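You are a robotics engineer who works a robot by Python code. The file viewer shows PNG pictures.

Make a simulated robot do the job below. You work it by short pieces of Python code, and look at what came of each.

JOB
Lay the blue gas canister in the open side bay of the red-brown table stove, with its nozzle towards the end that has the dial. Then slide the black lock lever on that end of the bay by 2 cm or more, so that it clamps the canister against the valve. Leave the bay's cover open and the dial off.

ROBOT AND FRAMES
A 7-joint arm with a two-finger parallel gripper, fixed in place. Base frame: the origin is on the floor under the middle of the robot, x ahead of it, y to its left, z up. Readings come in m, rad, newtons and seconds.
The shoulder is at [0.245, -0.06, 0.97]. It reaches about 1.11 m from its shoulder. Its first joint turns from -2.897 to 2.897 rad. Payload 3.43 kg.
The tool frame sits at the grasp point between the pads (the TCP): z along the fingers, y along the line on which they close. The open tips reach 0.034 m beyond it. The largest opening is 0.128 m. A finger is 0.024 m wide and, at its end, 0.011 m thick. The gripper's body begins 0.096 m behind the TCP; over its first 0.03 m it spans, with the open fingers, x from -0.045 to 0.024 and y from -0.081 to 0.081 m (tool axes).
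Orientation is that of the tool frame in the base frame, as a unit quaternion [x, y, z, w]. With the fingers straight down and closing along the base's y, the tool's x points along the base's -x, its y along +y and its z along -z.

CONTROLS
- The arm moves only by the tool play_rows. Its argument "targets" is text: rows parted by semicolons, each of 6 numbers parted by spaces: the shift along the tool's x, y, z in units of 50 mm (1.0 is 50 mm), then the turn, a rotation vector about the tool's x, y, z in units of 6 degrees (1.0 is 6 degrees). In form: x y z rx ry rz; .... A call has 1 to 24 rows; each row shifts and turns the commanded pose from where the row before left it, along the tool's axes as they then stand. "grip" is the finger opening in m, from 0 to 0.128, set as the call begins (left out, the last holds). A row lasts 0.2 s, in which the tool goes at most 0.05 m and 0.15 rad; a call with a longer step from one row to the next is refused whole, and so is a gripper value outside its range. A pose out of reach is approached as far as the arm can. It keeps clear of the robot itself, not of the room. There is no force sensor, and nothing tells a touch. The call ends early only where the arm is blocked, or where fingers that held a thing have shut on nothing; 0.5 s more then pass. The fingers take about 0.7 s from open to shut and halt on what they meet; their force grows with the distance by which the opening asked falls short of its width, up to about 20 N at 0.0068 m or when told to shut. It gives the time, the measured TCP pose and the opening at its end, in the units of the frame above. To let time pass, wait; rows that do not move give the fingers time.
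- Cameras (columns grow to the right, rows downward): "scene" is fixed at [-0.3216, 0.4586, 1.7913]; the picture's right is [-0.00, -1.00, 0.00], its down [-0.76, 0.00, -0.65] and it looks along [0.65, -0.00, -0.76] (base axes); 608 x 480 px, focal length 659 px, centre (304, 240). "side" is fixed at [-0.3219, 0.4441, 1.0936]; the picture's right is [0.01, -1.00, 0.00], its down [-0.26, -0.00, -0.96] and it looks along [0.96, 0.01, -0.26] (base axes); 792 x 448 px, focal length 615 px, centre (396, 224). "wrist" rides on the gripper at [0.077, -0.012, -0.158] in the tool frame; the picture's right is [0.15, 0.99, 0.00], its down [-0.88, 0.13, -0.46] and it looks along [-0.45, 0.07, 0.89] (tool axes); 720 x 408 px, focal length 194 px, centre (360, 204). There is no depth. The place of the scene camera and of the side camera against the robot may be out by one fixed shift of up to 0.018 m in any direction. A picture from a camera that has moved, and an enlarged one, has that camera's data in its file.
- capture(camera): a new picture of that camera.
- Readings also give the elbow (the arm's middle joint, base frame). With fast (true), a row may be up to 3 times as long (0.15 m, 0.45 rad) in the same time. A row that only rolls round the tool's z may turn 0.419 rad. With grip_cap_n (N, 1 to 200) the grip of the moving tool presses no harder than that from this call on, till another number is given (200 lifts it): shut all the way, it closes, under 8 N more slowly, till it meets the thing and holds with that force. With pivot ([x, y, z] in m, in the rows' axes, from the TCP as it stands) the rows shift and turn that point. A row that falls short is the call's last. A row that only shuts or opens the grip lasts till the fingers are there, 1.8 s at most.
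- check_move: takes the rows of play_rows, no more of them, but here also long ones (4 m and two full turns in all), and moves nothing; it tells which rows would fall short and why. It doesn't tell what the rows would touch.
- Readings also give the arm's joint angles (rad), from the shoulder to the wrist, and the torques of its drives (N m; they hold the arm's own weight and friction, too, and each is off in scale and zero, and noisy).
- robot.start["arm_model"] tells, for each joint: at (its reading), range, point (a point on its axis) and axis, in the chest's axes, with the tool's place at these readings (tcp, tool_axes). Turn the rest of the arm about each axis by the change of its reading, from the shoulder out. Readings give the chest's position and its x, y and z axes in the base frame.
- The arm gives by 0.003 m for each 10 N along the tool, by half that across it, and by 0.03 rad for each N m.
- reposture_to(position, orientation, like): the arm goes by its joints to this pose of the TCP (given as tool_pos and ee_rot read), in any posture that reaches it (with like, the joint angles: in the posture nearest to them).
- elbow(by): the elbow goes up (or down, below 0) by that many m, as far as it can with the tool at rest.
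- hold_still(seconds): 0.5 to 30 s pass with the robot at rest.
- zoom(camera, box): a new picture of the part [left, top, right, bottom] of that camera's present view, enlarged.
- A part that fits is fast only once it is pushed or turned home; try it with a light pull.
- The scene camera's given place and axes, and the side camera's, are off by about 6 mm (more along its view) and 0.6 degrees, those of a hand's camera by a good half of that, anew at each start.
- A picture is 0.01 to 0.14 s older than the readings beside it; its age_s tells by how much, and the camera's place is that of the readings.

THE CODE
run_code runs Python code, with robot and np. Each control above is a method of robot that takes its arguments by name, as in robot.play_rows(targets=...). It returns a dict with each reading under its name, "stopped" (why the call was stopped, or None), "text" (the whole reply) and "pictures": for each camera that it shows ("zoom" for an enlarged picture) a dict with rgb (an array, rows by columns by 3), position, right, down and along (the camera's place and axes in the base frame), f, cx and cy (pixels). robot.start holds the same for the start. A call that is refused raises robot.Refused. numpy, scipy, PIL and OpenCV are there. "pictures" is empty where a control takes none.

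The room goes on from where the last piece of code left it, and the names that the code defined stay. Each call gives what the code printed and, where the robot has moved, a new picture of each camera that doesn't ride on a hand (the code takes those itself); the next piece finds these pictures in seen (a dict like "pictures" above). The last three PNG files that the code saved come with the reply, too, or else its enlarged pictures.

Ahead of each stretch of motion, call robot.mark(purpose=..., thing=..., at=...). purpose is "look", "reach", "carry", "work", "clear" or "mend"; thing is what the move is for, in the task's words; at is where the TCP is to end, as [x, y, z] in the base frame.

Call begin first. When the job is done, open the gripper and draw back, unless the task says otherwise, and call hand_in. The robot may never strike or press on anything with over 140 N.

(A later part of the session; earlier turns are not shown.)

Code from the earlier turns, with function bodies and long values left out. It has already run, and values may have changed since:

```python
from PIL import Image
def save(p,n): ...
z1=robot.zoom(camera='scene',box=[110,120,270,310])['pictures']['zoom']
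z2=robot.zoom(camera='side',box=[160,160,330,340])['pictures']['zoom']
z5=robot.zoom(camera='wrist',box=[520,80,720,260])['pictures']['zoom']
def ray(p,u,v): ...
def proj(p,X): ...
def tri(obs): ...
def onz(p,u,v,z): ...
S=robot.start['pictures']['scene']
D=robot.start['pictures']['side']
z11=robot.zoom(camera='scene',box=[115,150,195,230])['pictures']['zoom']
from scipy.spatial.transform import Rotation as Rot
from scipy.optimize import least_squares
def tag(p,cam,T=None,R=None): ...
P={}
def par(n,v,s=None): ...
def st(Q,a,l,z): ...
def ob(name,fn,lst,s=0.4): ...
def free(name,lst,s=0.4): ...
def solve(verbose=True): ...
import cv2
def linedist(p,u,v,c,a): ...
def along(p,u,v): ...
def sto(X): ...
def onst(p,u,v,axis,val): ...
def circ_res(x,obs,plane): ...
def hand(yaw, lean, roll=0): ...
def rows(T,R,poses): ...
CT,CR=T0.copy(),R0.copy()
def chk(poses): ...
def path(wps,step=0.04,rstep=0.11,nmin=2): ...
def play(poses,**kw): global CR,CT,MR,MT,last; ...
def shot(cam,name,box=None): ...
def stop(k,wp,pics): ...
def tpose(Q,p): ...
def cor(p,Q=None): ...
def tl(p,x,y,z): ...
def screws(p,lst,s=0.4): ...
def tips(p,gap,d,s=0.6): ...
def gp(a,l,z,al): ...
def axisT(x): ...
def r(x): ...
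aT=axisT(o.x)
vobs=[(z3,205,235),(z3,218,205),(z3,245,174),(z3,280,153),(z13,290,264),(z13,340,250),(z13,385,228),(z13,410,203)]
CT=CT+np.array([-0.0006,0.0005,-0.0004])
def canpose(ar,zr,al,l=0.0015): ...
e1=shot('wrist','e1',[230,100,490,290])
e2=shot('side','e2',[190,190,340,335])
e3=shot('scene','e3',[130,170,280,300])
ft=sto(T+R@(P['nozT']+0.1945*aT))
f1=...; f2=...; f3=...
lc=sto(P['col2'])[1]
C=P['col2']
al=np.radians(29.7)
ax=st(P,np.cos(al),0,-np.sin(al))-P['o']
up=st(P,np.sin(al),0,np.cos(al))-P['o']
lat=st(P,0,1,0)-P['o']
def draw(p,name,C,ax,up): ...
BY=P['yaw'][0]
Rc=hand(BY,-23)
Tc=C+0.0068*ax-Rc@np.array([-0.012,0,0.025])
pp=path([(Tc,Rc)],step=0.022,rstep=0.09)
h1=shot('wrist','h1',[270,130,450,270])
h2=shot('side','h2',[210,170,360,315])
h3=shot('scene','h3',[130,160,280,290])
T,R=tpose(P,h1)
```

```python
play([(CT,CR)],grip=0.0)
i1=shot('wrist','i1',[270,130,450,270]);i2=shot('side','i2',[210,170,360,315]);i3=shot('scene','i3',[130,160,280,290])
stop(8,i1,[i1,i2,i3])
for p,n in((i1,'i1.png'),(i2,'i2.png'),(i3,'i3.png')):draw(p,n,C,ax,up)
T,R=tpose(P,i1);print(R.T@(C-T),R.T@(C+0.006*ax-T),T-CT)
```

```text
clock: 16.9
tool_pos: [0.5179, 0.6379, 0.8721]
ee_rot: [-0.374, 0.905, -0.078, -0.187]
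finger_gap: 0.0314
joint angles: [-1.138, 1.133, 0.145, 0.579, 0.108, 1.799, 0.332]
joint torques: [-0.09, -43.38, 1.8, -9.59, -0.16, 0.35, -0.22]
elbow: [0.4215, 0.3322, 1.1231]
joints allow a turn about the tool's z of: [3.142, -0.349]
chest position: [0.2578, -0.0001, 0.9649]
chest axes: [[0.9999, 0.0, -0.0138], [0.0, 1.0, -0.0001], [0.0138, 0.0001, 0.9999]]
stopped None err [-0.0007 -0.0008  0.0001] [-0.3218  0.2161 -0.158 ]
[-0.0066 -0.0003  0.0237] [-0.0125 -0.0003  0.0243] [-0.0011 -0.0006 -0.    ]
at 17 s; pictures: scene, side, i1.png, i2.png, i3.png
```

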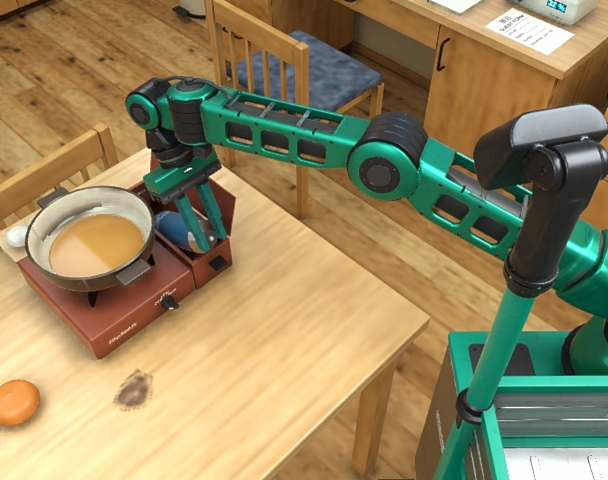

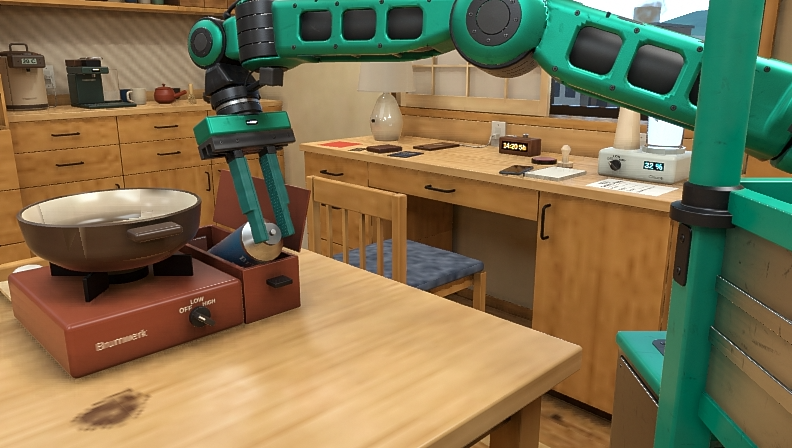

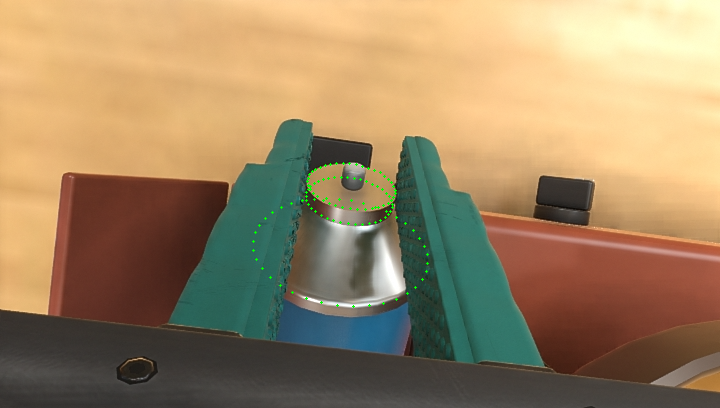

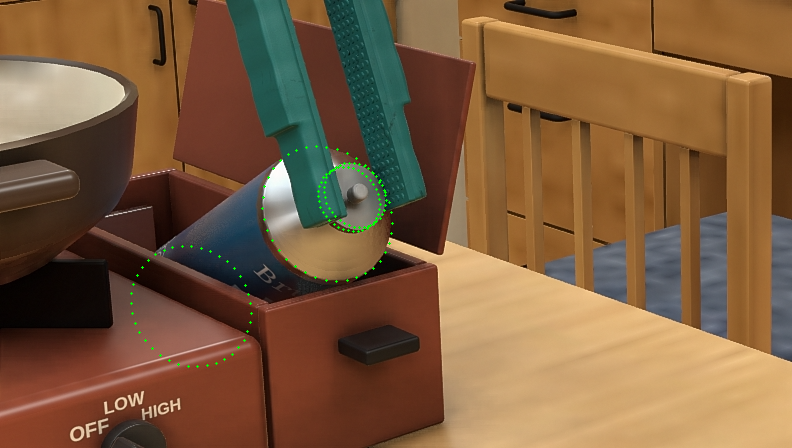

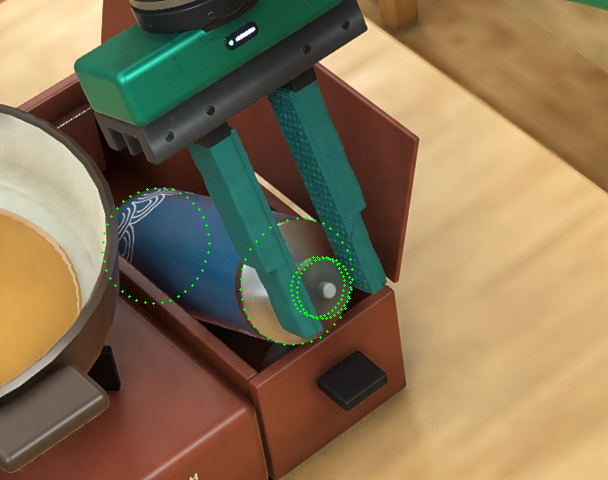

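```python
cT=np.array([-0.0067,0,0.0240]);SK=6.7
OFF=np.array([-0.0009,-0.0004,0.0])   # true minus commanded
def colpose(ar,al,l=0.002,dz=0):
    t=np.radians(al);R=hand(BY,SK-al)
    Cc=st(P,ar+0.033*np.sin(t)-0.188*np.cos(t),l,0.006+0.033*np.cos(t)+0.188*np.sin(t)+dz)
    return Cc-R@cT-OFF,R
print('start fit',colpose(0.1397,29.5,0.0016)[0]-CT)
def report(pp):
    for T,R in pp:
        T=T+OFF;axx=R@axisT([np.radians(SK),0]);upp=np.cross(axx,R[:,1]);Cc=T+R@cT
        rc=sto(T+R@[-0.023,0.065,-0.096]);rv=sto(T+R@[0.023,-0.065,-0.096])
        print('sh',sto(Cc+0.027*axx-0.033*upp)[[0,2]],'tipf',sto(T+R@[0.012,0,0.034])[[0,2]],'footTop',sto(Cc+0.188*axx+0.027*upp)[[0,2]],'rim',sto(Cc+0.188*axx-0.033*upp)[[0,2]],'pot %.3f z %.3f'%(np.hypot(rc[0]-0.128,rc[1]-0.164)-0.115,rc[2]),'cov %.3f'%(rv[1]+0.0487+(rv[2]-0.086)*0.258))
pp=path([colpose(0.153,29.3,0.0017),colpose(0.177,27),colpose(0.205,21.5),colpose(0.225,14)],step=0.011,rstep=0.05);report(pp);chk(pp)
robot.mark(purpose='carry',thing='blue gas canister',at=colpose(0.24,0)[0].tolist())
if np.linalg.norm(colpose(0.1397,29.5,0.0016)[0]-CT)<0.002:
    play(pp)
    j1=shot('wrist','j1',[230,100,490,290]);j2=shot('side','j2',[160,150,360,330]);j3=shot('scene','j3',[110,150,280,290])
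    stop(9,j1,[j1,j2,j3])
```

```text
start fit [-0.0003 -0.0008  0.0005]
sh [0.0041 0.0848] tipf [-0.0242  0.1249] footTop [0.1737 0.0573] rim [0.144  0.0051] pot 0.004 z 0.231 cov 0.028
sh [0.0122 0.0848] tipf [-0.0163  0.1247] footTop [0.1819 0.0583] rim [0.1526 0.006 ] pot 0.000 z 0.231 cov 0.027
sh [0.0228 0.083 ] tipf [-0.0063  0.1225] footTop [0.1929 0.0591] rim [0.1644 0.0063] pot -0.004 z 0.230 cov 0.027
sh [0.0333 0.0792] tipf [0.0033 0.118 ] footTop [0.204  0.0594] rim [0.1768 0.006 ] pot -0.007 z 0.228 cov 0.026
sh [0.0441 0.0736] tipf [0.0126 0.1112] footTop [0.2154 0.0604] rim [0.1902 0.006 ] pot -0.009 z 0.224 cov 0.025
sh [0.0537 0.0666] tipf [0.0204 0.1026] footTop [0.2254 0.0616] rim [0.2028 0.006 ] pot -0.010 z 0.219 cov 0.023
sh [0.0595 0.0599] tipf [0.0246 0.0945] footTop [0.2312 0.0625] rim [0.2111 0.006 ] pot -0.010 z 0.213 cov 0.021
sh [0.0644 0.0532] tipf [0.028  0.0862] footTop [0.2359 0.0634] rim [0.2183 0.006 ] pot -0.009 z 0.208 cov 0.019
sh [0.0675 0.0477] tipf [0.0301 0.0794] footTop [0.2386 0.064 ] rim [0.223 0.006] pot -0.008 z 0.203 cov 0.018
sh [0.0688 0.0449] tipf [0.0307 0.076 ] footTop [0.2395 0.0642] rim [0.225 0.006] pot -0.008 z 0.200 cov 0.017
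would fall short: row 3 (row 3: the arm would meet the robot's body; short by 0.008 m and 0.017 rad; another posture of the arm reaches the last pose)
clock: 18.7
tool_pos: [0.528, 0.6468, 0.8721]
ee_rot: [-0.376, 0.904, -0.077, -0.185]
finger_gap: 0.0314
joint angles: [-1.107, 1.229, 0.213, 0.393, -0.152, 1.897, 0.583]
joint torques: [0.95, -44.16, 2.26, -10.28, -0.12, 0.38, -0.26]
elbow: [0.436, 0.3397, 1.0846]
out of reach, approached as far as the arm can: row 3 (row 3: the arm would meet the robot's body; short by 0.008 m and 0.017 rad)
joints allow a turn about the tool's z of: [2.793, 0.0]
chest position: [0.2578, -0.0001, 0.9649]
chest axes: [[0.9999, 0.0, -0.0137], [0.0, 1.0, -0.0001], [0.0137, 0.0001, 0.9999]]
stopped None err [-0.0264 -0.0279  0.0434] [-11.2242  11.1679   0.0876]
at 19 s; pictures: scene, side, j1.png, j2.png, j3.png
```

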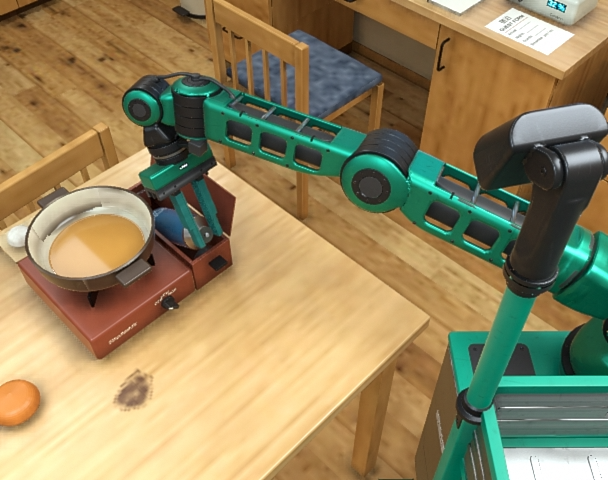

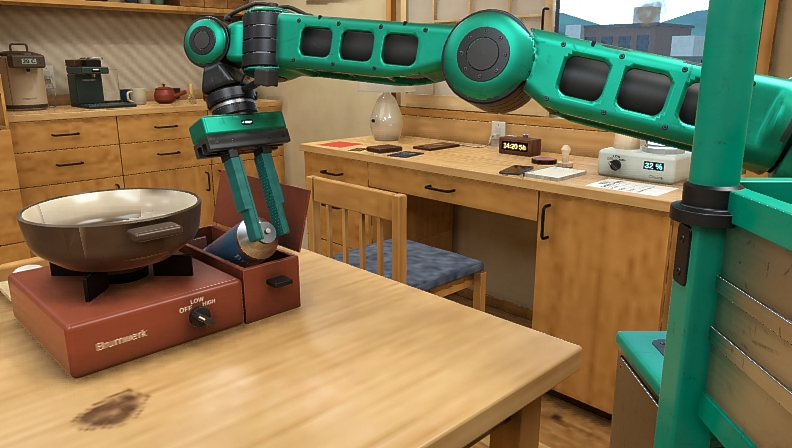

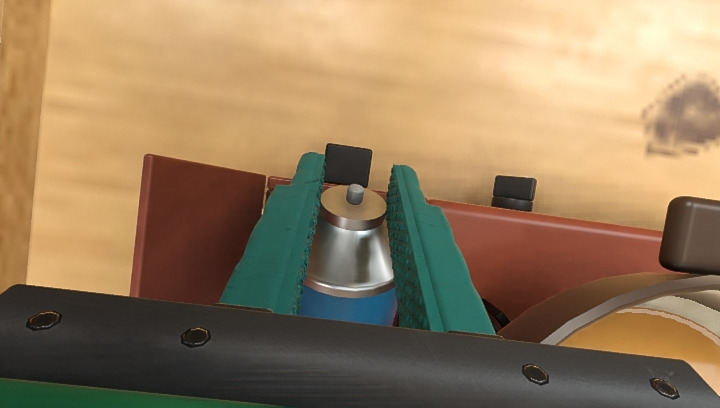

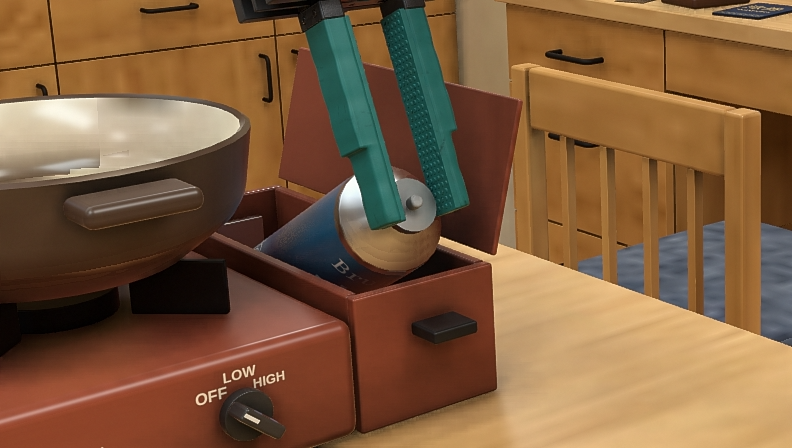

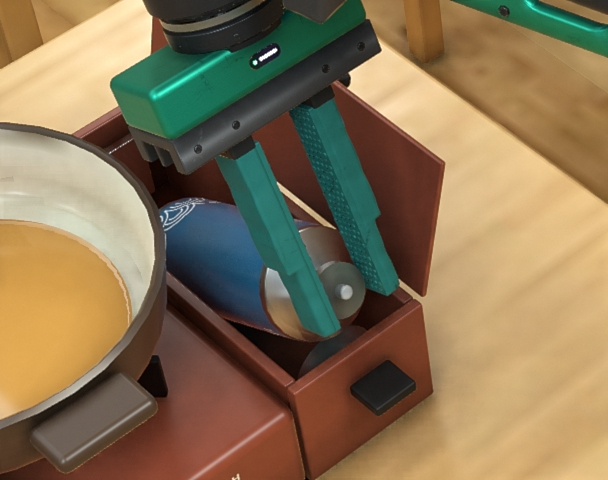

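```python
screws(j3,[(198,149),(236,125),(325,68),(361,46)])
ob('covN',lambda Q,p:Q['covN'],[(j1,147,153)],0.6)
ob('A',lambda Q,p:st(Q,0,-Q['W'][0],Q['H'][0]),[(j1,269,176)])
free('noz3',[(j1,356,190),(j2,416,201),(j3,346,292)])
solve(False)
T,R=tpose(P,j1);print(T,MT,'noz tool',R.T@(P['noz3']-T),sto(P['noz3']),'lean dev',np.degrees(Rot.from_matrix(hand(BY,-22.5).T@R).as_rotvec()))
Ti,Ri=tpose(P,i1);print('before',Ri.T@(tri([(cor(i1),354,172),(cor(i2),360,191),(cor(i3),329,290)])[0]-Ti))
CT=T-OFF;CR=Rot.from_rotvec(np.radians([0.08,-0.27,0])).as_matrix()@R
def colpose(ar,al,l=0.002,dl=0,dz=0):
    t=np.radians(al);R=hand(BY,SK+dl-al)
    Cc=st(P,ar+0.033*np.sin(t)-0.185*np.cos(t),l,0.006+0.033*np.cos(t)+0.185*np.sin(t)+dz)
    return Cc-R@(cT+[-0.003,0,0.0003])-OFF,R
for dl in (3,5,7):
    pp=path([colpose(0.177,27,dl=dl*0.8),colpose(0.205,21.5,dl=dl),colpose(0.225,14,dl=dl*0.6)],step=0.011,rstep=0.05);print(dl,len(pp));chk(pp)
```

```text
[0.5272 0.6479 0.8711] [0.528  0.6468 0.8721] noz tool [-0.0008 -0.0001  0.0234] [0.0014 0.0019 0.1287] lean dev [ 0.0617  0.6098 -0.0673]
before [-0.0013 -0.0002  0.0231]
3 8
every row is in reach
5 9
every row is in reach
7 9
every row is in reach
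at 19 s; pictures: scene, side
```

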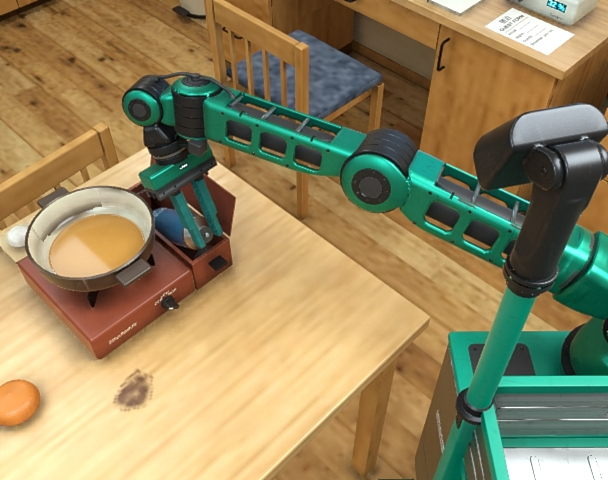

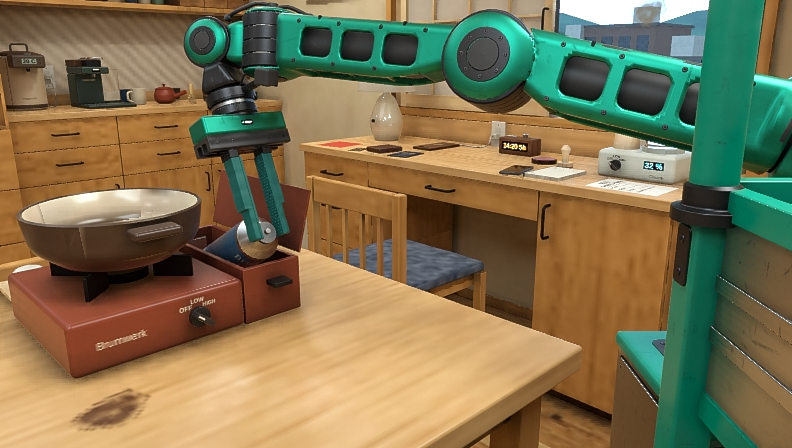

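```python
def ok(pp):
    t=robot.check_move(targets=rows(CT,CR,pp))['text'];print(t);return t.startswith('every row')
pp=path([colpose(0.177,27,dl=3.3),colpose(0.203,22,dl=4),colpose(0.219,15.5,dl=2.5)],step=0.011,rstep=0.05)
if ok(pp):
    play(pp)
    k1=shot('wrist','k1',[230,100,490,290]);k2=shot('side','k2',[160,150,360,330]);k3=shot('scene','k3',[110,150,280,290])
    stop(10,k1,[k1,k2,k3])
```

```text
every row is in reach
clock: 20.7
tool_pos: [0.5526, 0.6702, 0.8336]
ee_rot: [-0.381, 0.923, -0.018, -0.047]
finger_gap: 0.0314
joint angles: [-1.161, 1.035, -0.038, 0.826, -0.284, 1.361, 0.634]
joint torques: [1.02, -42.12, 0.97, -11.07, -0.17, 0.35, -0.24]
elbow: [0.4111, 0.3181, 1.1653]
joints allow a turn about the tool's z of: [3.491, -4.363]
chest position: [0.2578, -0.0001, 0.9649]
chest axes: [[0.9999, 0.0, -0.0138], [0.0, 1.0, -0.0001], [0.0138, 0.0001, 0.9999]]
stopped None err [ 0.0014 -0.0012  0.0006] [ 0.4802 -0.271  -0.2279]
at 21 s; pictures: scene, side, k1.png, k2.png, k3.png
```

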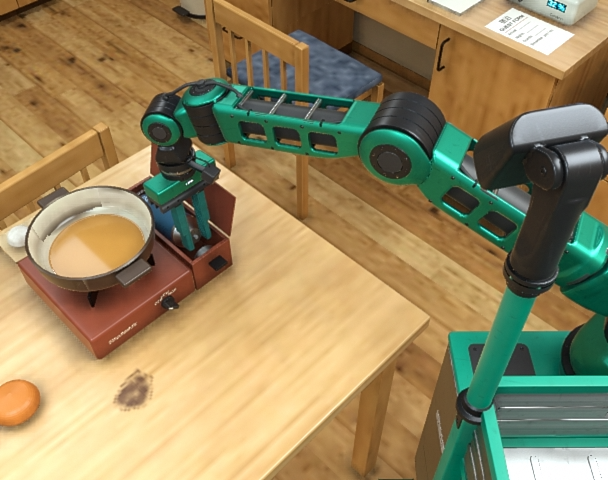

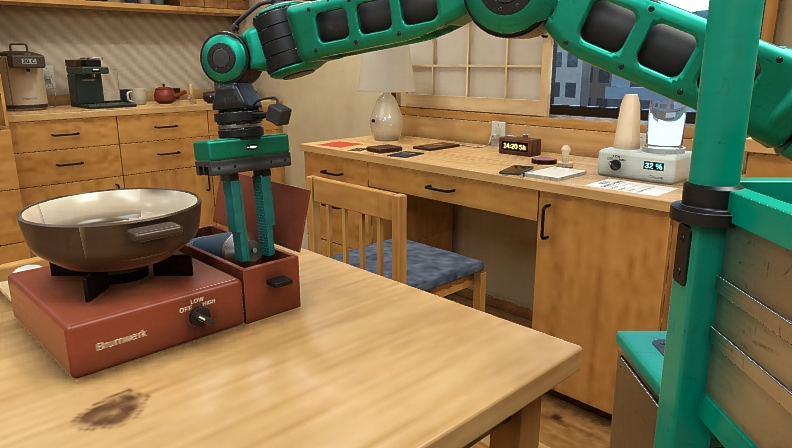

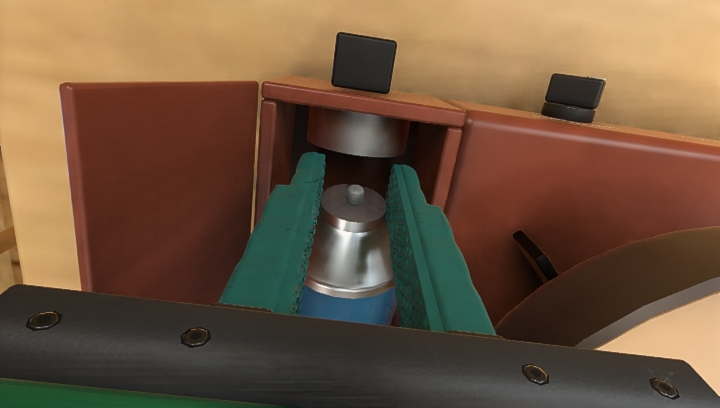

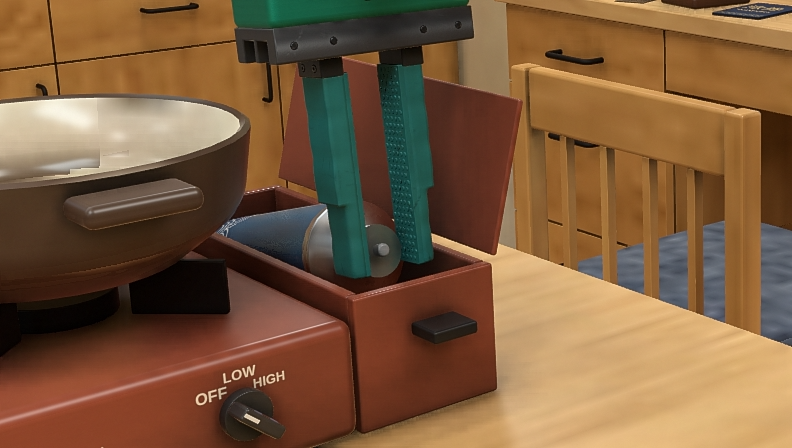

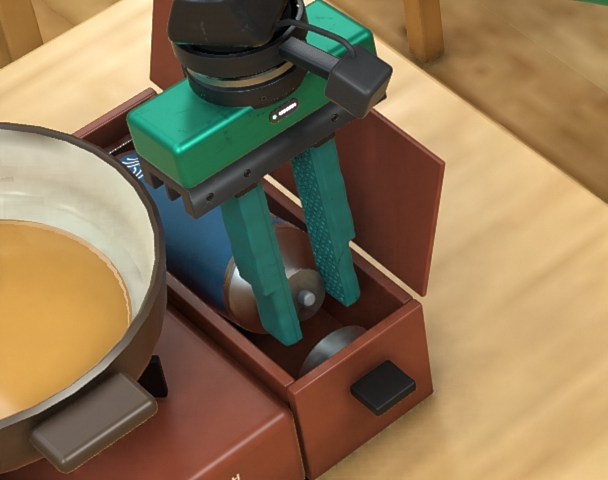

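```python
screws(k2,[(294,45),(331,40),(421,29),(458,25)]);screws(k3,[(210,197),(247,173),(336,117),None])
ob('covN',lambda Q,p:Q['covN'],[(k1,64,83)],0.6)
ob('A',lambda Q,p:st(Q,0,-Q['W'][0],Q['H'][0]),[(k1,262,82)]);ob('B',lambda Q,p:st(Q,0,Q['W'][0],Q['H'][0]),[(k1,466,112)])
free('noz4',[(k1,356,191),(k2,384,250),(k3,309,299)])
solve(False)
T,R=tpose(P,k1);print('true-cmd',T-CT,np.degrees(Rot.from_matrix(R@CR.T).as_rotvec()),'noz tool',R.T@(P['noz4']-T),sto(P['noz4']),P['o'],P['yaw'])
vo=vobs+[(k1,320,148),(k1,356,157),(k1,390,158),(k3,320,342),(k3,345,326)]
o=least_squares(circ_res,[0.02,0.04,0.024],args=(vo,'a'));print('valve',o.x,o.fun)
print('tip front',sto(T+R@[0.012,0,0.034]))
print('plate',sto(tri([(cor(z11),258,234),(cor(z2),300,192)])[0]))
print('lever',[onst(k1,u,v,2,0.0595) for u,v in((337,32),(397,41),(331,85),(389,94))])
print('rail corner',R.T@(tri([(cor(k2),275,65),(cor(k3),195,219)])[0]-T))
print('cover inner',onst(k1,74,90,2,0.178),onst(k1,92,290,2,0.178),onst(k1,258,84,2,0.086))
o=least_squares(circ_res,[0.13,0.17,0.19,0.12],args=([(z1,70,167),(z1,150,177),(z1,200,215),(z1,214,260),(z1,190,325),(z1,40,402),(S,25,240),(z2,287,98),(z2,130,70),(z2,130,152),(D,17,216),(z5,681,215),(k1,640,311),(k1,715,273),(f1,620,292),(f1,715,259)],'z'));print('pot',o.x,o.fun)
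k4=shot('scene','k4',[120,165,190,220]);k5=shot('side','k5',[180,215,270,285])
```

```text
true-cmd [-0.0001 -0.0007  0.001 ] [ 0.4294 -0.3017 -0.2992] noz tool [-0.0009 -0.0002  0.023 ] [0.0416 0.0012 0.0906] [0.5218 0.6394 0.7205] [0.786]
valve [0.0306 0.0416 0.0256] [ 0.     -0.0001 -0.0005 -0.0002 -0.0008 -0.0001  0.0006  0.0016 -0.0002
  0.001  -0.0002 -0.0012  0.0002]
tip front [0.0276 0.0015 0.0809]
plate [ 0.244  -0.025   0.0646]
lever [array([-0.0262, -0.017 ,  0.0595]), array([-0.0264,  0.0121,  0.0595]), array([-0.0018, -0.0171,  0.0595]), array([-0.0016,  0.0124,  0.0595])]
rail corner [ 0.0209  0.0642 -0.0964]
cover inner [ 0.0004 -0.0702  0.178 ] [ 0.0533 -0.0708  0.178 ] [ 0.0007 -0.0476  0.086 ]
pot [0.128  0.1629 0.1724 0.1144] [-0.0009 -0.0002 -0.0007 -0.0007 -0.0002 -0.0004  0.0006 -0.0005  0.0004
 -0.0004 -0.0001  0.0014 -0.001   0.0016  0.0011  0.    ]
at 21 s; pictures: k4.png, k5.png
```

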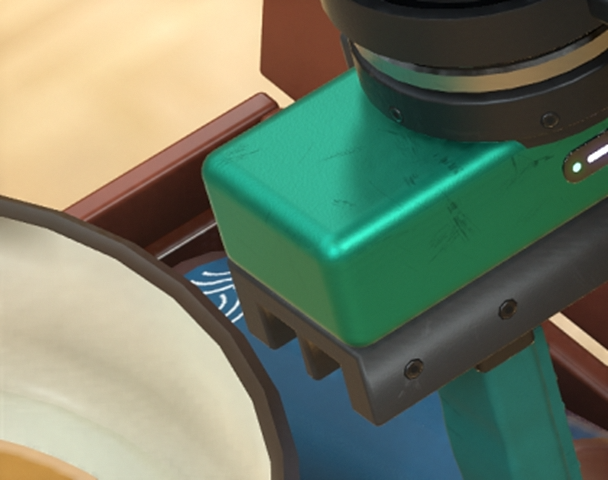

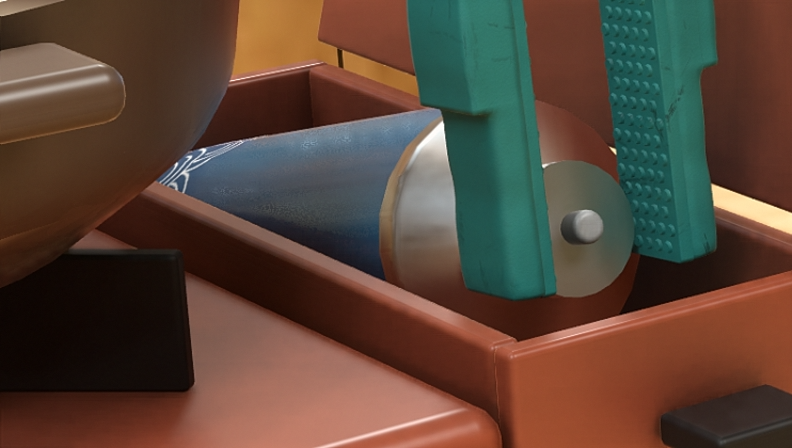

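```python
n4=sto(P['noz4']);from scipy.optimize import brentq
al4=brentq(lambda t:0.006+0.033*np.cos(t)+0.1945*np.sin(t)-n4[2],0,1);print(np.degrees(al4))
ax4=st(P,np.cos(al4),0,-np.sin(al4))-P['o'];up4=st(P,np.sin(al4),0,np.cos(al4))-P['o']
k4['k']=10;k4['Tb']=k1['Tb'];draw(k4,'g1.png',P['noz4']+0.0065*ax4,ax4,up4)
BY=P['yaw'][0]
CT=0.5*(T+MT)*0+T;CR=R.copy();OFF=np.zeros(3);cT=np.array([-0.0073,0,0.0240])
pp=path([colpose(0.2295,12.6,0.0017,dl=1.8),colpose(0.2335,9,0.002,dl=1.2),colpose(0.2427,0.15,0.0022,dl=0)],step=0.011,rstep=0.05);report(pp);ok(pp)
```

```text
15.75222591101635
sh [0.07   0.0477] tipf [0.0303 0.0774] footTop [0.24   0.0729] rim [0.2275 0.0142] pot -0.005 z 0.204 cov 0.017
sh [0.0736 0.0411] tipf [0.0333 0.0699] footTop [0.243  0.0702] rim [0.2318 0.0113] pot -0.005 z 0.197 cov 0.015
sh [0.075  0.0327] tipf [0.0334 0.0597] footTop [0.2429 0.0692] rim [0.2343 0.0099] pot -0.003 z 0.189 cov 0.012
sh [0.0769 0.0244] tipf [0.0342 0.0495] footTop [0.243  0.0682] rim [0.2371 0.0085] pot -0.000 z 0.180 cov 0.010
sh [0.079  0.0162] tipf [0.0352 0.0394] footTop [0.243  0.0672] rim [0.2397 0.0073] pot 0.002 z 0.171 cov 0.007
sh [0.0807 0.0096] tipf [0.0362 0.0313] footTop [0.2429 0.0664] rim [0.2417 0.0064] pot 0.004 z 0.164 cov 0.005
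sh [0.0817 0.0064] tipf [0.0367 0.0273] footTop [0.2428 0.0659] rim [0.2427 0.0059] pot 0.005 z 0.160 cov 0.004
every row is in reach
at 21 s; pictures: scene, side, g1.png
```

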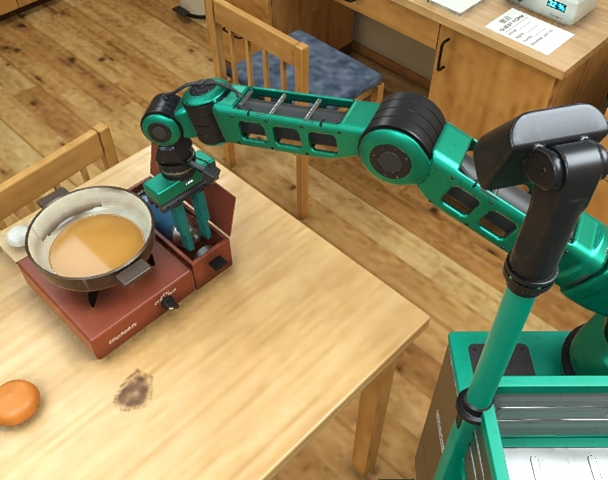

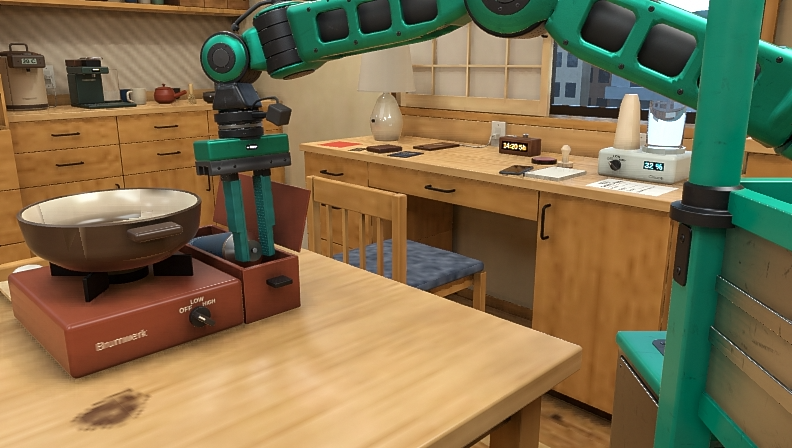

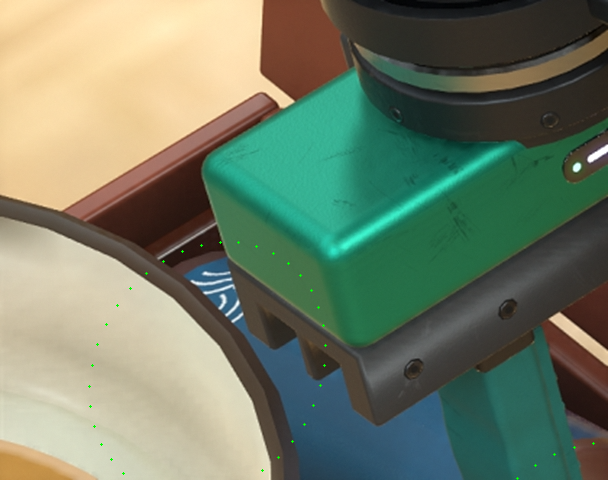

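```python
robot.mark(purpose='carry',thing='blue gas canister',at=pp[-1][0].tolist())
play(pp)
m1=shot('wrist','m1',[180,60,540,300]);m2=shot('side','m2',[160,150,360,330]);m3=shot('scene','m3',[110,150,280,290])
stop(11,m1,[m1,m2,m3])
```

```text
clock: 22.4
tool_pos: [0.5514, 0.6721, 0.7835]
ee_rot: [-0.382, 0.922, 0.023, 0.052]
finger_gap: 0.0314
joint angles: [-1.299, 0.948, -0.237, 1.152, -0.236, 0.929, 0.581]
joint torques: [1.63, -37.44, -2.04, -8.87, 0.38, -0.38, -0.29]
elbow: [0.3598, 0.3164, 1.2025]
joints allow a turn about the tool's z of: [3.665, -4.363]
chest position: [0.2577, -0.0002, 0.965]
chest axes: [[0.9999, 0.0, -0.0136], [0.0, 1.0, 0.0], [0.0136, 0.0, 0.9999]]
stopped None err [-0.0005 -0.0005  0.0006] [ 0.0874  0.1302 -0.0182]
at 22 s; pictures: scene, side, m1.png, m2.png, m3.png
```

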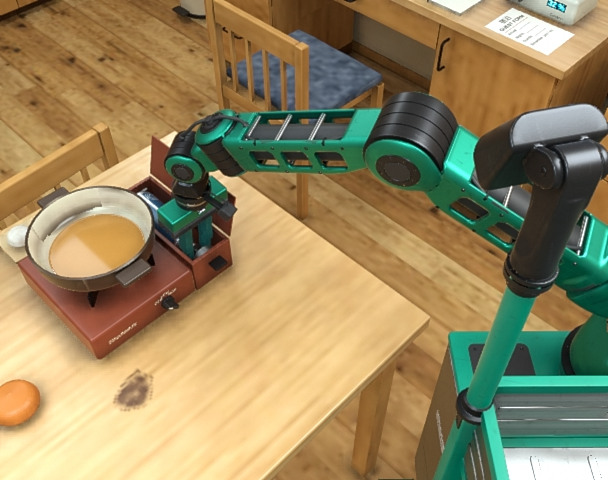

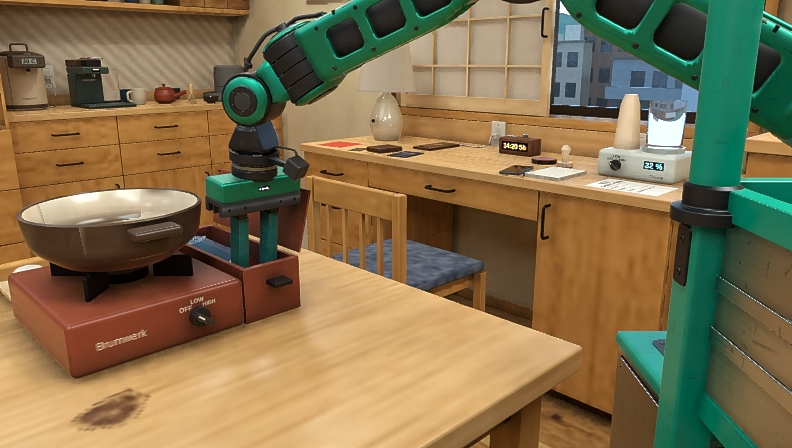

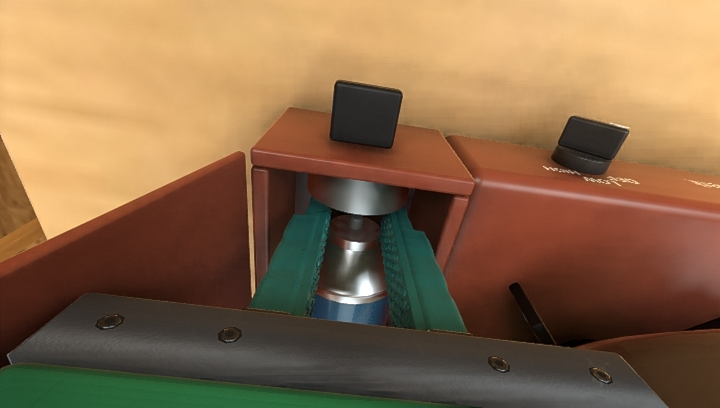

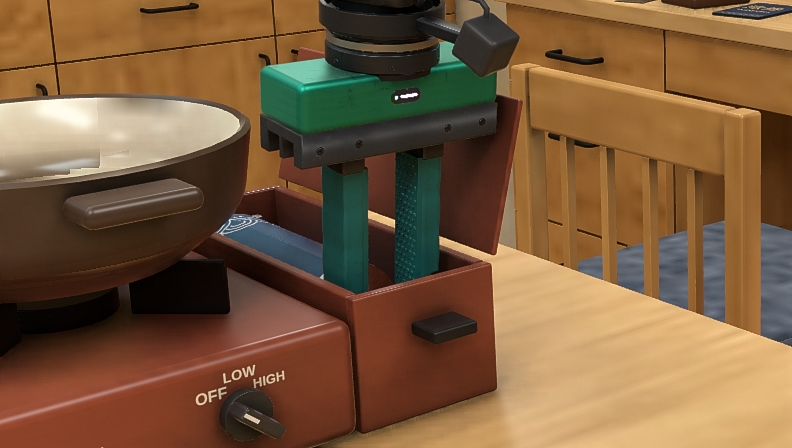

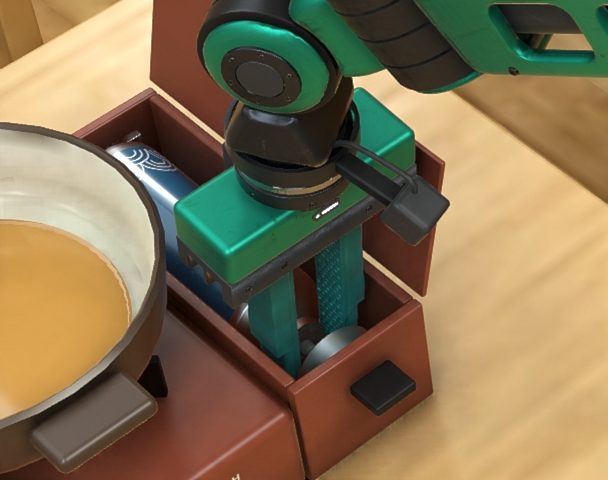

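```python
def tippose(a,l,z,lean):
    R=hand(BY,lean);return st(P,a,l,z)-R[:,2]*0.034,R
top=tippose(0.042,0.002,0.098,6.5)
robot.mark(purpose='clear',thing='blue gas canister',at=top[0].tolist())
play([(CT,CR)],grip=0.042)
pp=path([(CT+[0,0,0.04],CR),top],step=0.025)
if ok(pp):
    play(pp)
    hov=tippose(-0.018,-0.001,0.066,4)
    pp=path([tippose(0.012,0.001,0.104,5.5),tippose(-0.016,-0.001,0.094,4.3),hov],step=0.022)
    for T,R in pp: print(sto(T+R@[-0.012,0,0.034]))
    if ok(pp):
        robot.mark(purpose='reach',thing='black lock lever',at=hov[0].tolist())
        play(pp,grip=0.0)
n1=shot('wrist','n1',[230,100,490,290]);n2=shot('side','n2',[215,235,335,330]);n3=shot('scene','n3',[110,150,280,290])
stop(12,n1,[n1,n2,n3])
```

```text
clock: 23.2
tool_pos: [0.5517, 0.6718, 0.7834]
ee_rot: [-0.382, 0.922, 0.024, 0.051]
finger_gap: 0.0418
joint angles: [-1.297, 0.948, -0.236, 1.152, -0.237, 0.927, 0.581]
joint torques: [0.16, -38.74, -0.54, -9.87, -0.16, -0.59, -0.23]
elbow: [0.3618, 0.316, 1.2005]
joints allow a turn about the tool's z of: [3.665, -4.363]
chest position: [0.2578, -0.0002, 0.965]
chest axes: [[0.9999, 0.0, -0.0137], [0.0, 1.0, 0.0], [0.0137, 0.0, 0.9999]]
stopped None err [-0.0002 -0.0008  0.0005] [ 0.1493  0.2798 -0.0096]
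every row is in reach
clock: 25.3
tool_pos: [0.5477, 0.6681, 0.8514]
ee_rot: [-0.382, 0.922, 0.024, 0.051]
finger_gap: 0.0422
joint angles: [-1.295, 0.867, -0.223, 1.131, -0.236, 1.03, 0.583]
joint torques: [0.92, -38.25, -1.07, -10.69, 0.22, -0.2, -0.25]
elbow: [0.3558, 0.2962, 1.2322]
joints allow a turn about the tool's z of: [3.665, -4.538]
chest position: [0.2578, -0.0001, 0.9649]
chest axes: [[0.9999, 0.0, -0.0137], [0.0, 1.0, -0.0001], [0.0137, 0.0001, 0.9999]]
stopped None err [ 0.0004  0.0003 -0.0008] [ 0.1847  0.2444 -0.0097]
[0.0459 0.0018 0.1024]
[0.0301 0.0013 0.105 ]
[ 0.008  -0.0001  0.1022]
[-0.0046 -0.001   0.0923]
[-0.0059 -0.001   0.0769]
[-0.006  -0.001   0.0668]
every row is in reach
clock: 27.0
tool_pos: [0.5085, 0.6236, 0.8187]
ee_rot: [-0.384, 0.923, 0.014, 0.032]
finger_gap: 0.0003
joint angles: [-1.368, 0.803, -0.288, 1.356, -0.279, 0.915, 0.614]
joint torques: [1.15, -36.09, -1.64, -9.73, 0.18, -0.26, -0.2]
elbow: [0.3275, 0.2875, 1.257]
joints allow a turn about the tool's z of: [3.491, -4.189]
chest position: [0.2578, -0.0001, 0.965]
chest axes: [[0.9999, 0.0, -0.0137], [0.0, 1.0, -0.0001], [0.0137, 0.0001, 0.9999]]
stopped None err [ 0.0004 -0.0007 -0.0017] [0.0523 0.0504 0.1435]
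at 27 s; pictures: scene, side, n1.png, n2.png, n3.png
```

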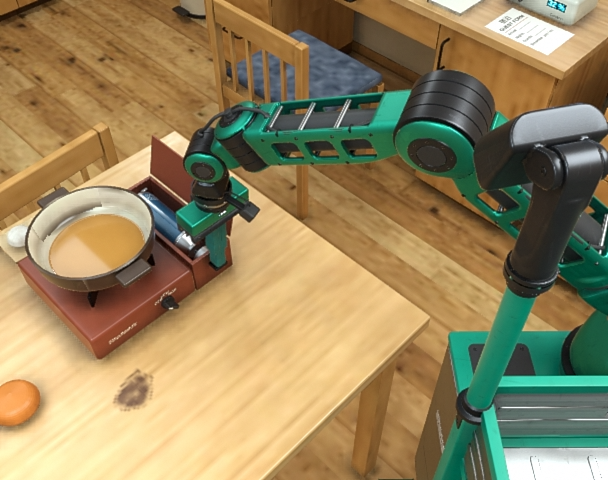

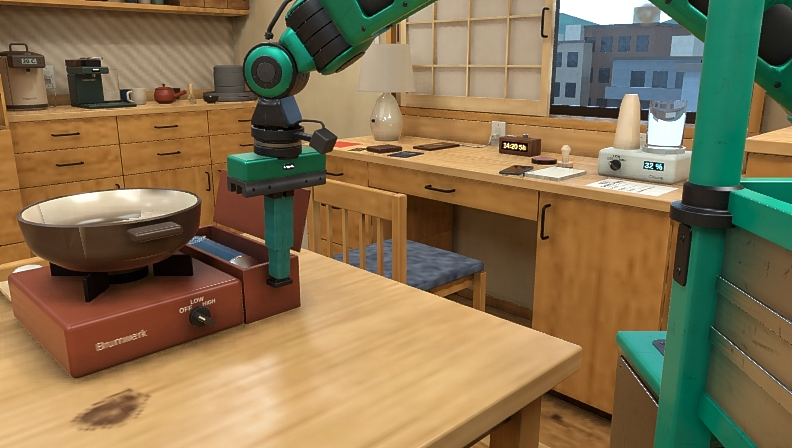

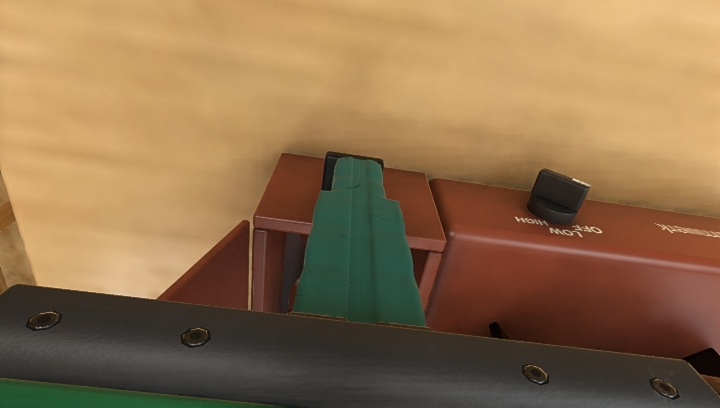

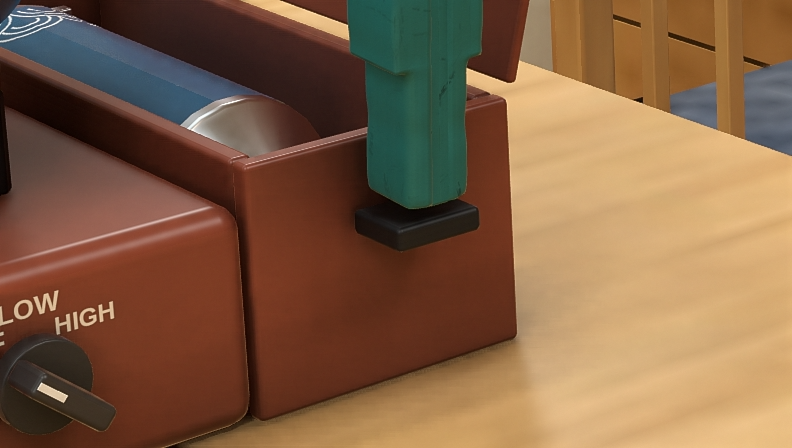

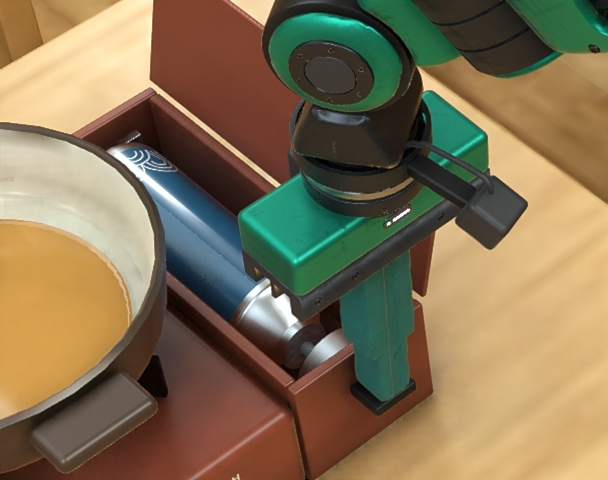

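```python
robot.mark(purpose='work',thing='black lock lever',at=(CT+[0,0,-0.03]).tolist())
play([(CT+[0,0,-d],CR) for d in (0.003,0.007,0.011)])
o2=shot('side','o2',[215,235,335,330]);o3=shot('scene','o3',[110,150,280,290])
```

```text
clock: 27.8
tool_pos: [0.5086, 0.6261, 0.8094]
ee_rot: [-0.384, 0.923, 0.014, 0.03]
finger_gap: 0.0003
joint angles: [-1.368, 0.815, -0.286, 1.358, -0.276, 0.901, 0.611]
joint torques: [0.82, -33.95, -1.54, -8.48, 0.17, -0.36, -0.24]
elbow: [0.3273, 0.2912, 1.2534]
joints allow a turn about the tool's z of: [3.491, -4.189]
chest position: [0.2577, -0.0002, 0.965]
chest axes: [[0.9999, 0.0, -0.0136], [0.0, 1.0, 0.0], [0.0136, 0.0, 0.9999]]
stopped None err [0.0005 0.0018 0.    ] [-0.0354  0.2619  0.1466]
at 28 s; pictures: scene, side, o2.png, o3.png
```

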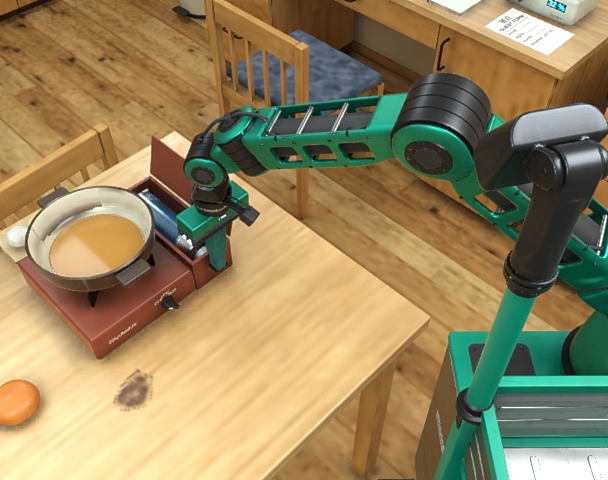

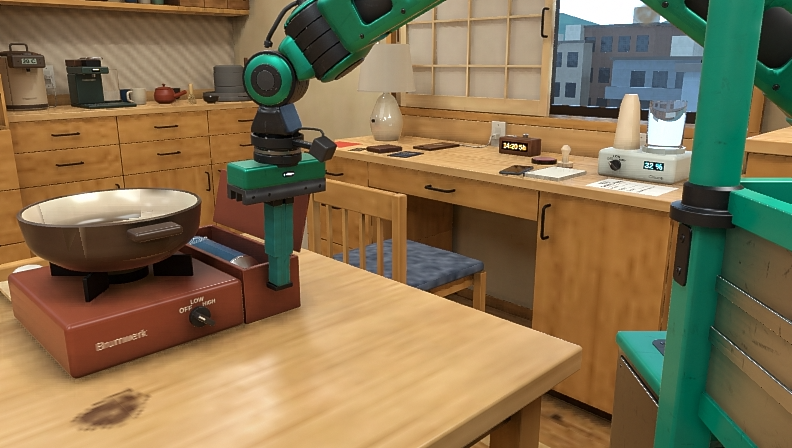

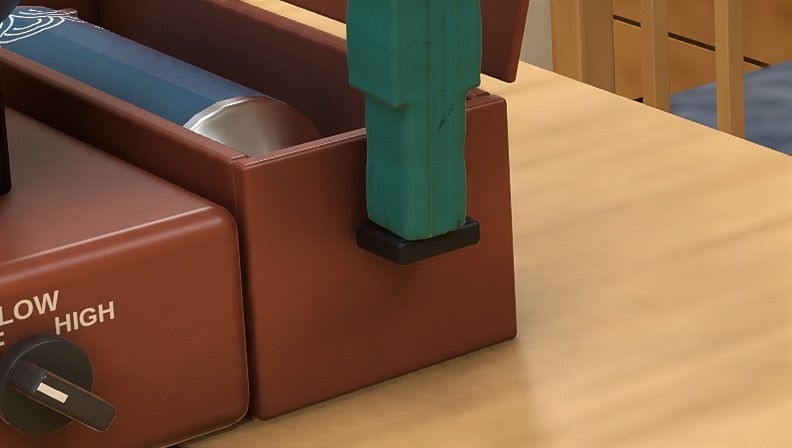

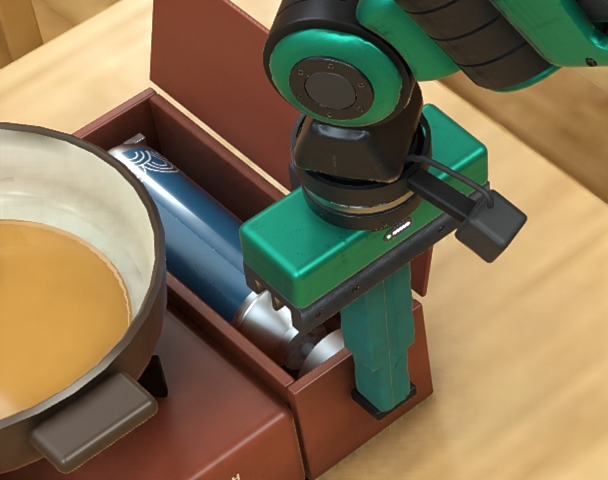

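```python
play([(CT+[0,0,-d],CR) for d in (0.004,0.009,0.014,0.019,0.022)])
p2=shot('side','p2',[215,235,335,330]);p3=shot('scene','p3',[110,150,280,290])
```

```text
clock: 29.2
tool_pos: [0.5086, 0.625, 0.7872]
ee_rot: [-0.383, 0.923, 0.014, 0.031]
finger_gap: 0.0003
joint angles: [-1.368, 0.84, -0.284, 1.372, -0.267, 0.862, 0.606]
joint torques: [1.22, -34.85, -1.43, -8.13, -0.03, -0.09, -0.24]
elbow: [0.3306, 0.2969, 1.2463]
joints allow a turn about the tool's z of: [3.316, -4.189]
chest position: [0.2577, -0.0001, 0.965]
chest axes: [[0.9999, 0.0, -0.0137], [0.0, 1.0, 0.0], [0.0137, 0.0, 0.9999]]
stopped None err [ 0.0005  0.0007 -0.0002] [0.0121 0.1578 0.0393]
at 29 s; pictures: scene, side, p2.png, p3.png
```

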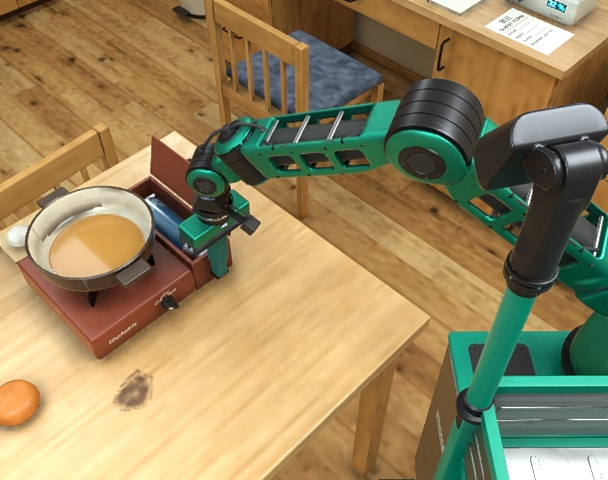

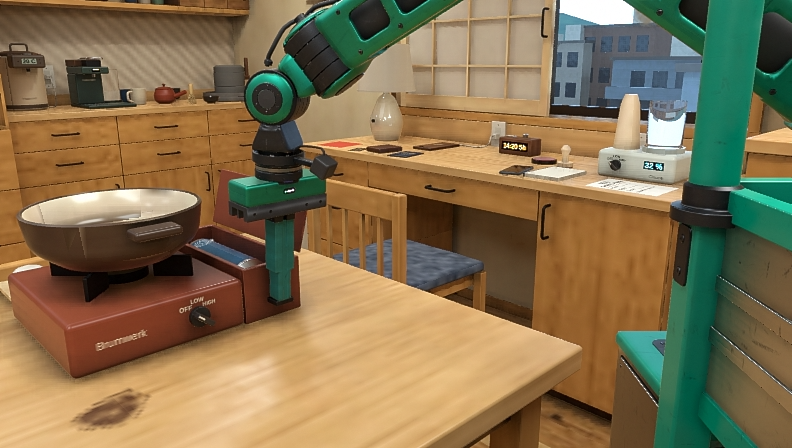

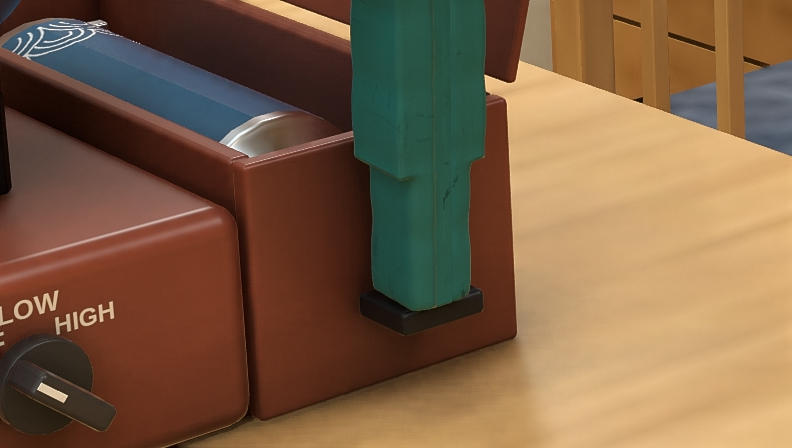

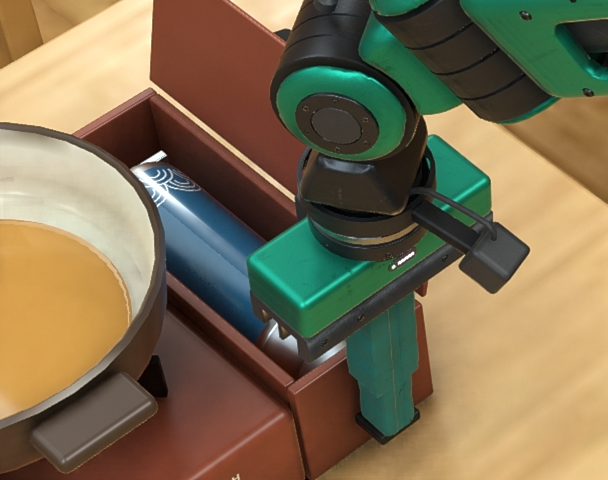

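```python
print('plate',onst(p3,166,154,1,-0.025),onst(n3,141,135,1,-0.025),'lever',onst(p2,407,335,0,-0.0275),onst(n2,402,250,0,-0.0275))
play([(CT+[0,0,-d],CR) for d in (0.0025,0.005)])
q2=shot('side','q2',[215,235,335,330]);q3=shot('scene','q3',[110,150,280,290])
```

```text
plate [ 0.2182 -0.025   0.0646] [ 0.2445 -0.025   0.063 ] lever [-0.0275  0.0119  0.0255] [-0.0275  0.0119  0.0528]
clock: 29.7
tool_pos: [0.5085, 0.6236, 0.7861]
ee_rot: [-0.383, 0.923, 0.014, 0.031]
finger_gap: 0.0003
joint angles: [-1.367, 0.841, -0.283, 1.37, -0.267, 0.862, 0.606]
joint torques: [1.5, -27.81, -0.74, -6.12, 0.2, -0.41, -0.27]
elbow: [0.3286, 0.2959, 1.2438]
joints allow a turn about the tool's z of: [3.316, -4.189]
chest position: [0.2576, -0.0004, 0.965]
chest axes: [[0.9999, 0.0, -0.0135], [0.0, 1.0, 0.0002], [0.0135, -0.0002, 0.9999]]
stopped None err [ 0.0004 -0.0007  0.0037] [0.0121 0.1578 0.0393]
at 30 s; pictures: scene, side, q2.png, q3.png
```

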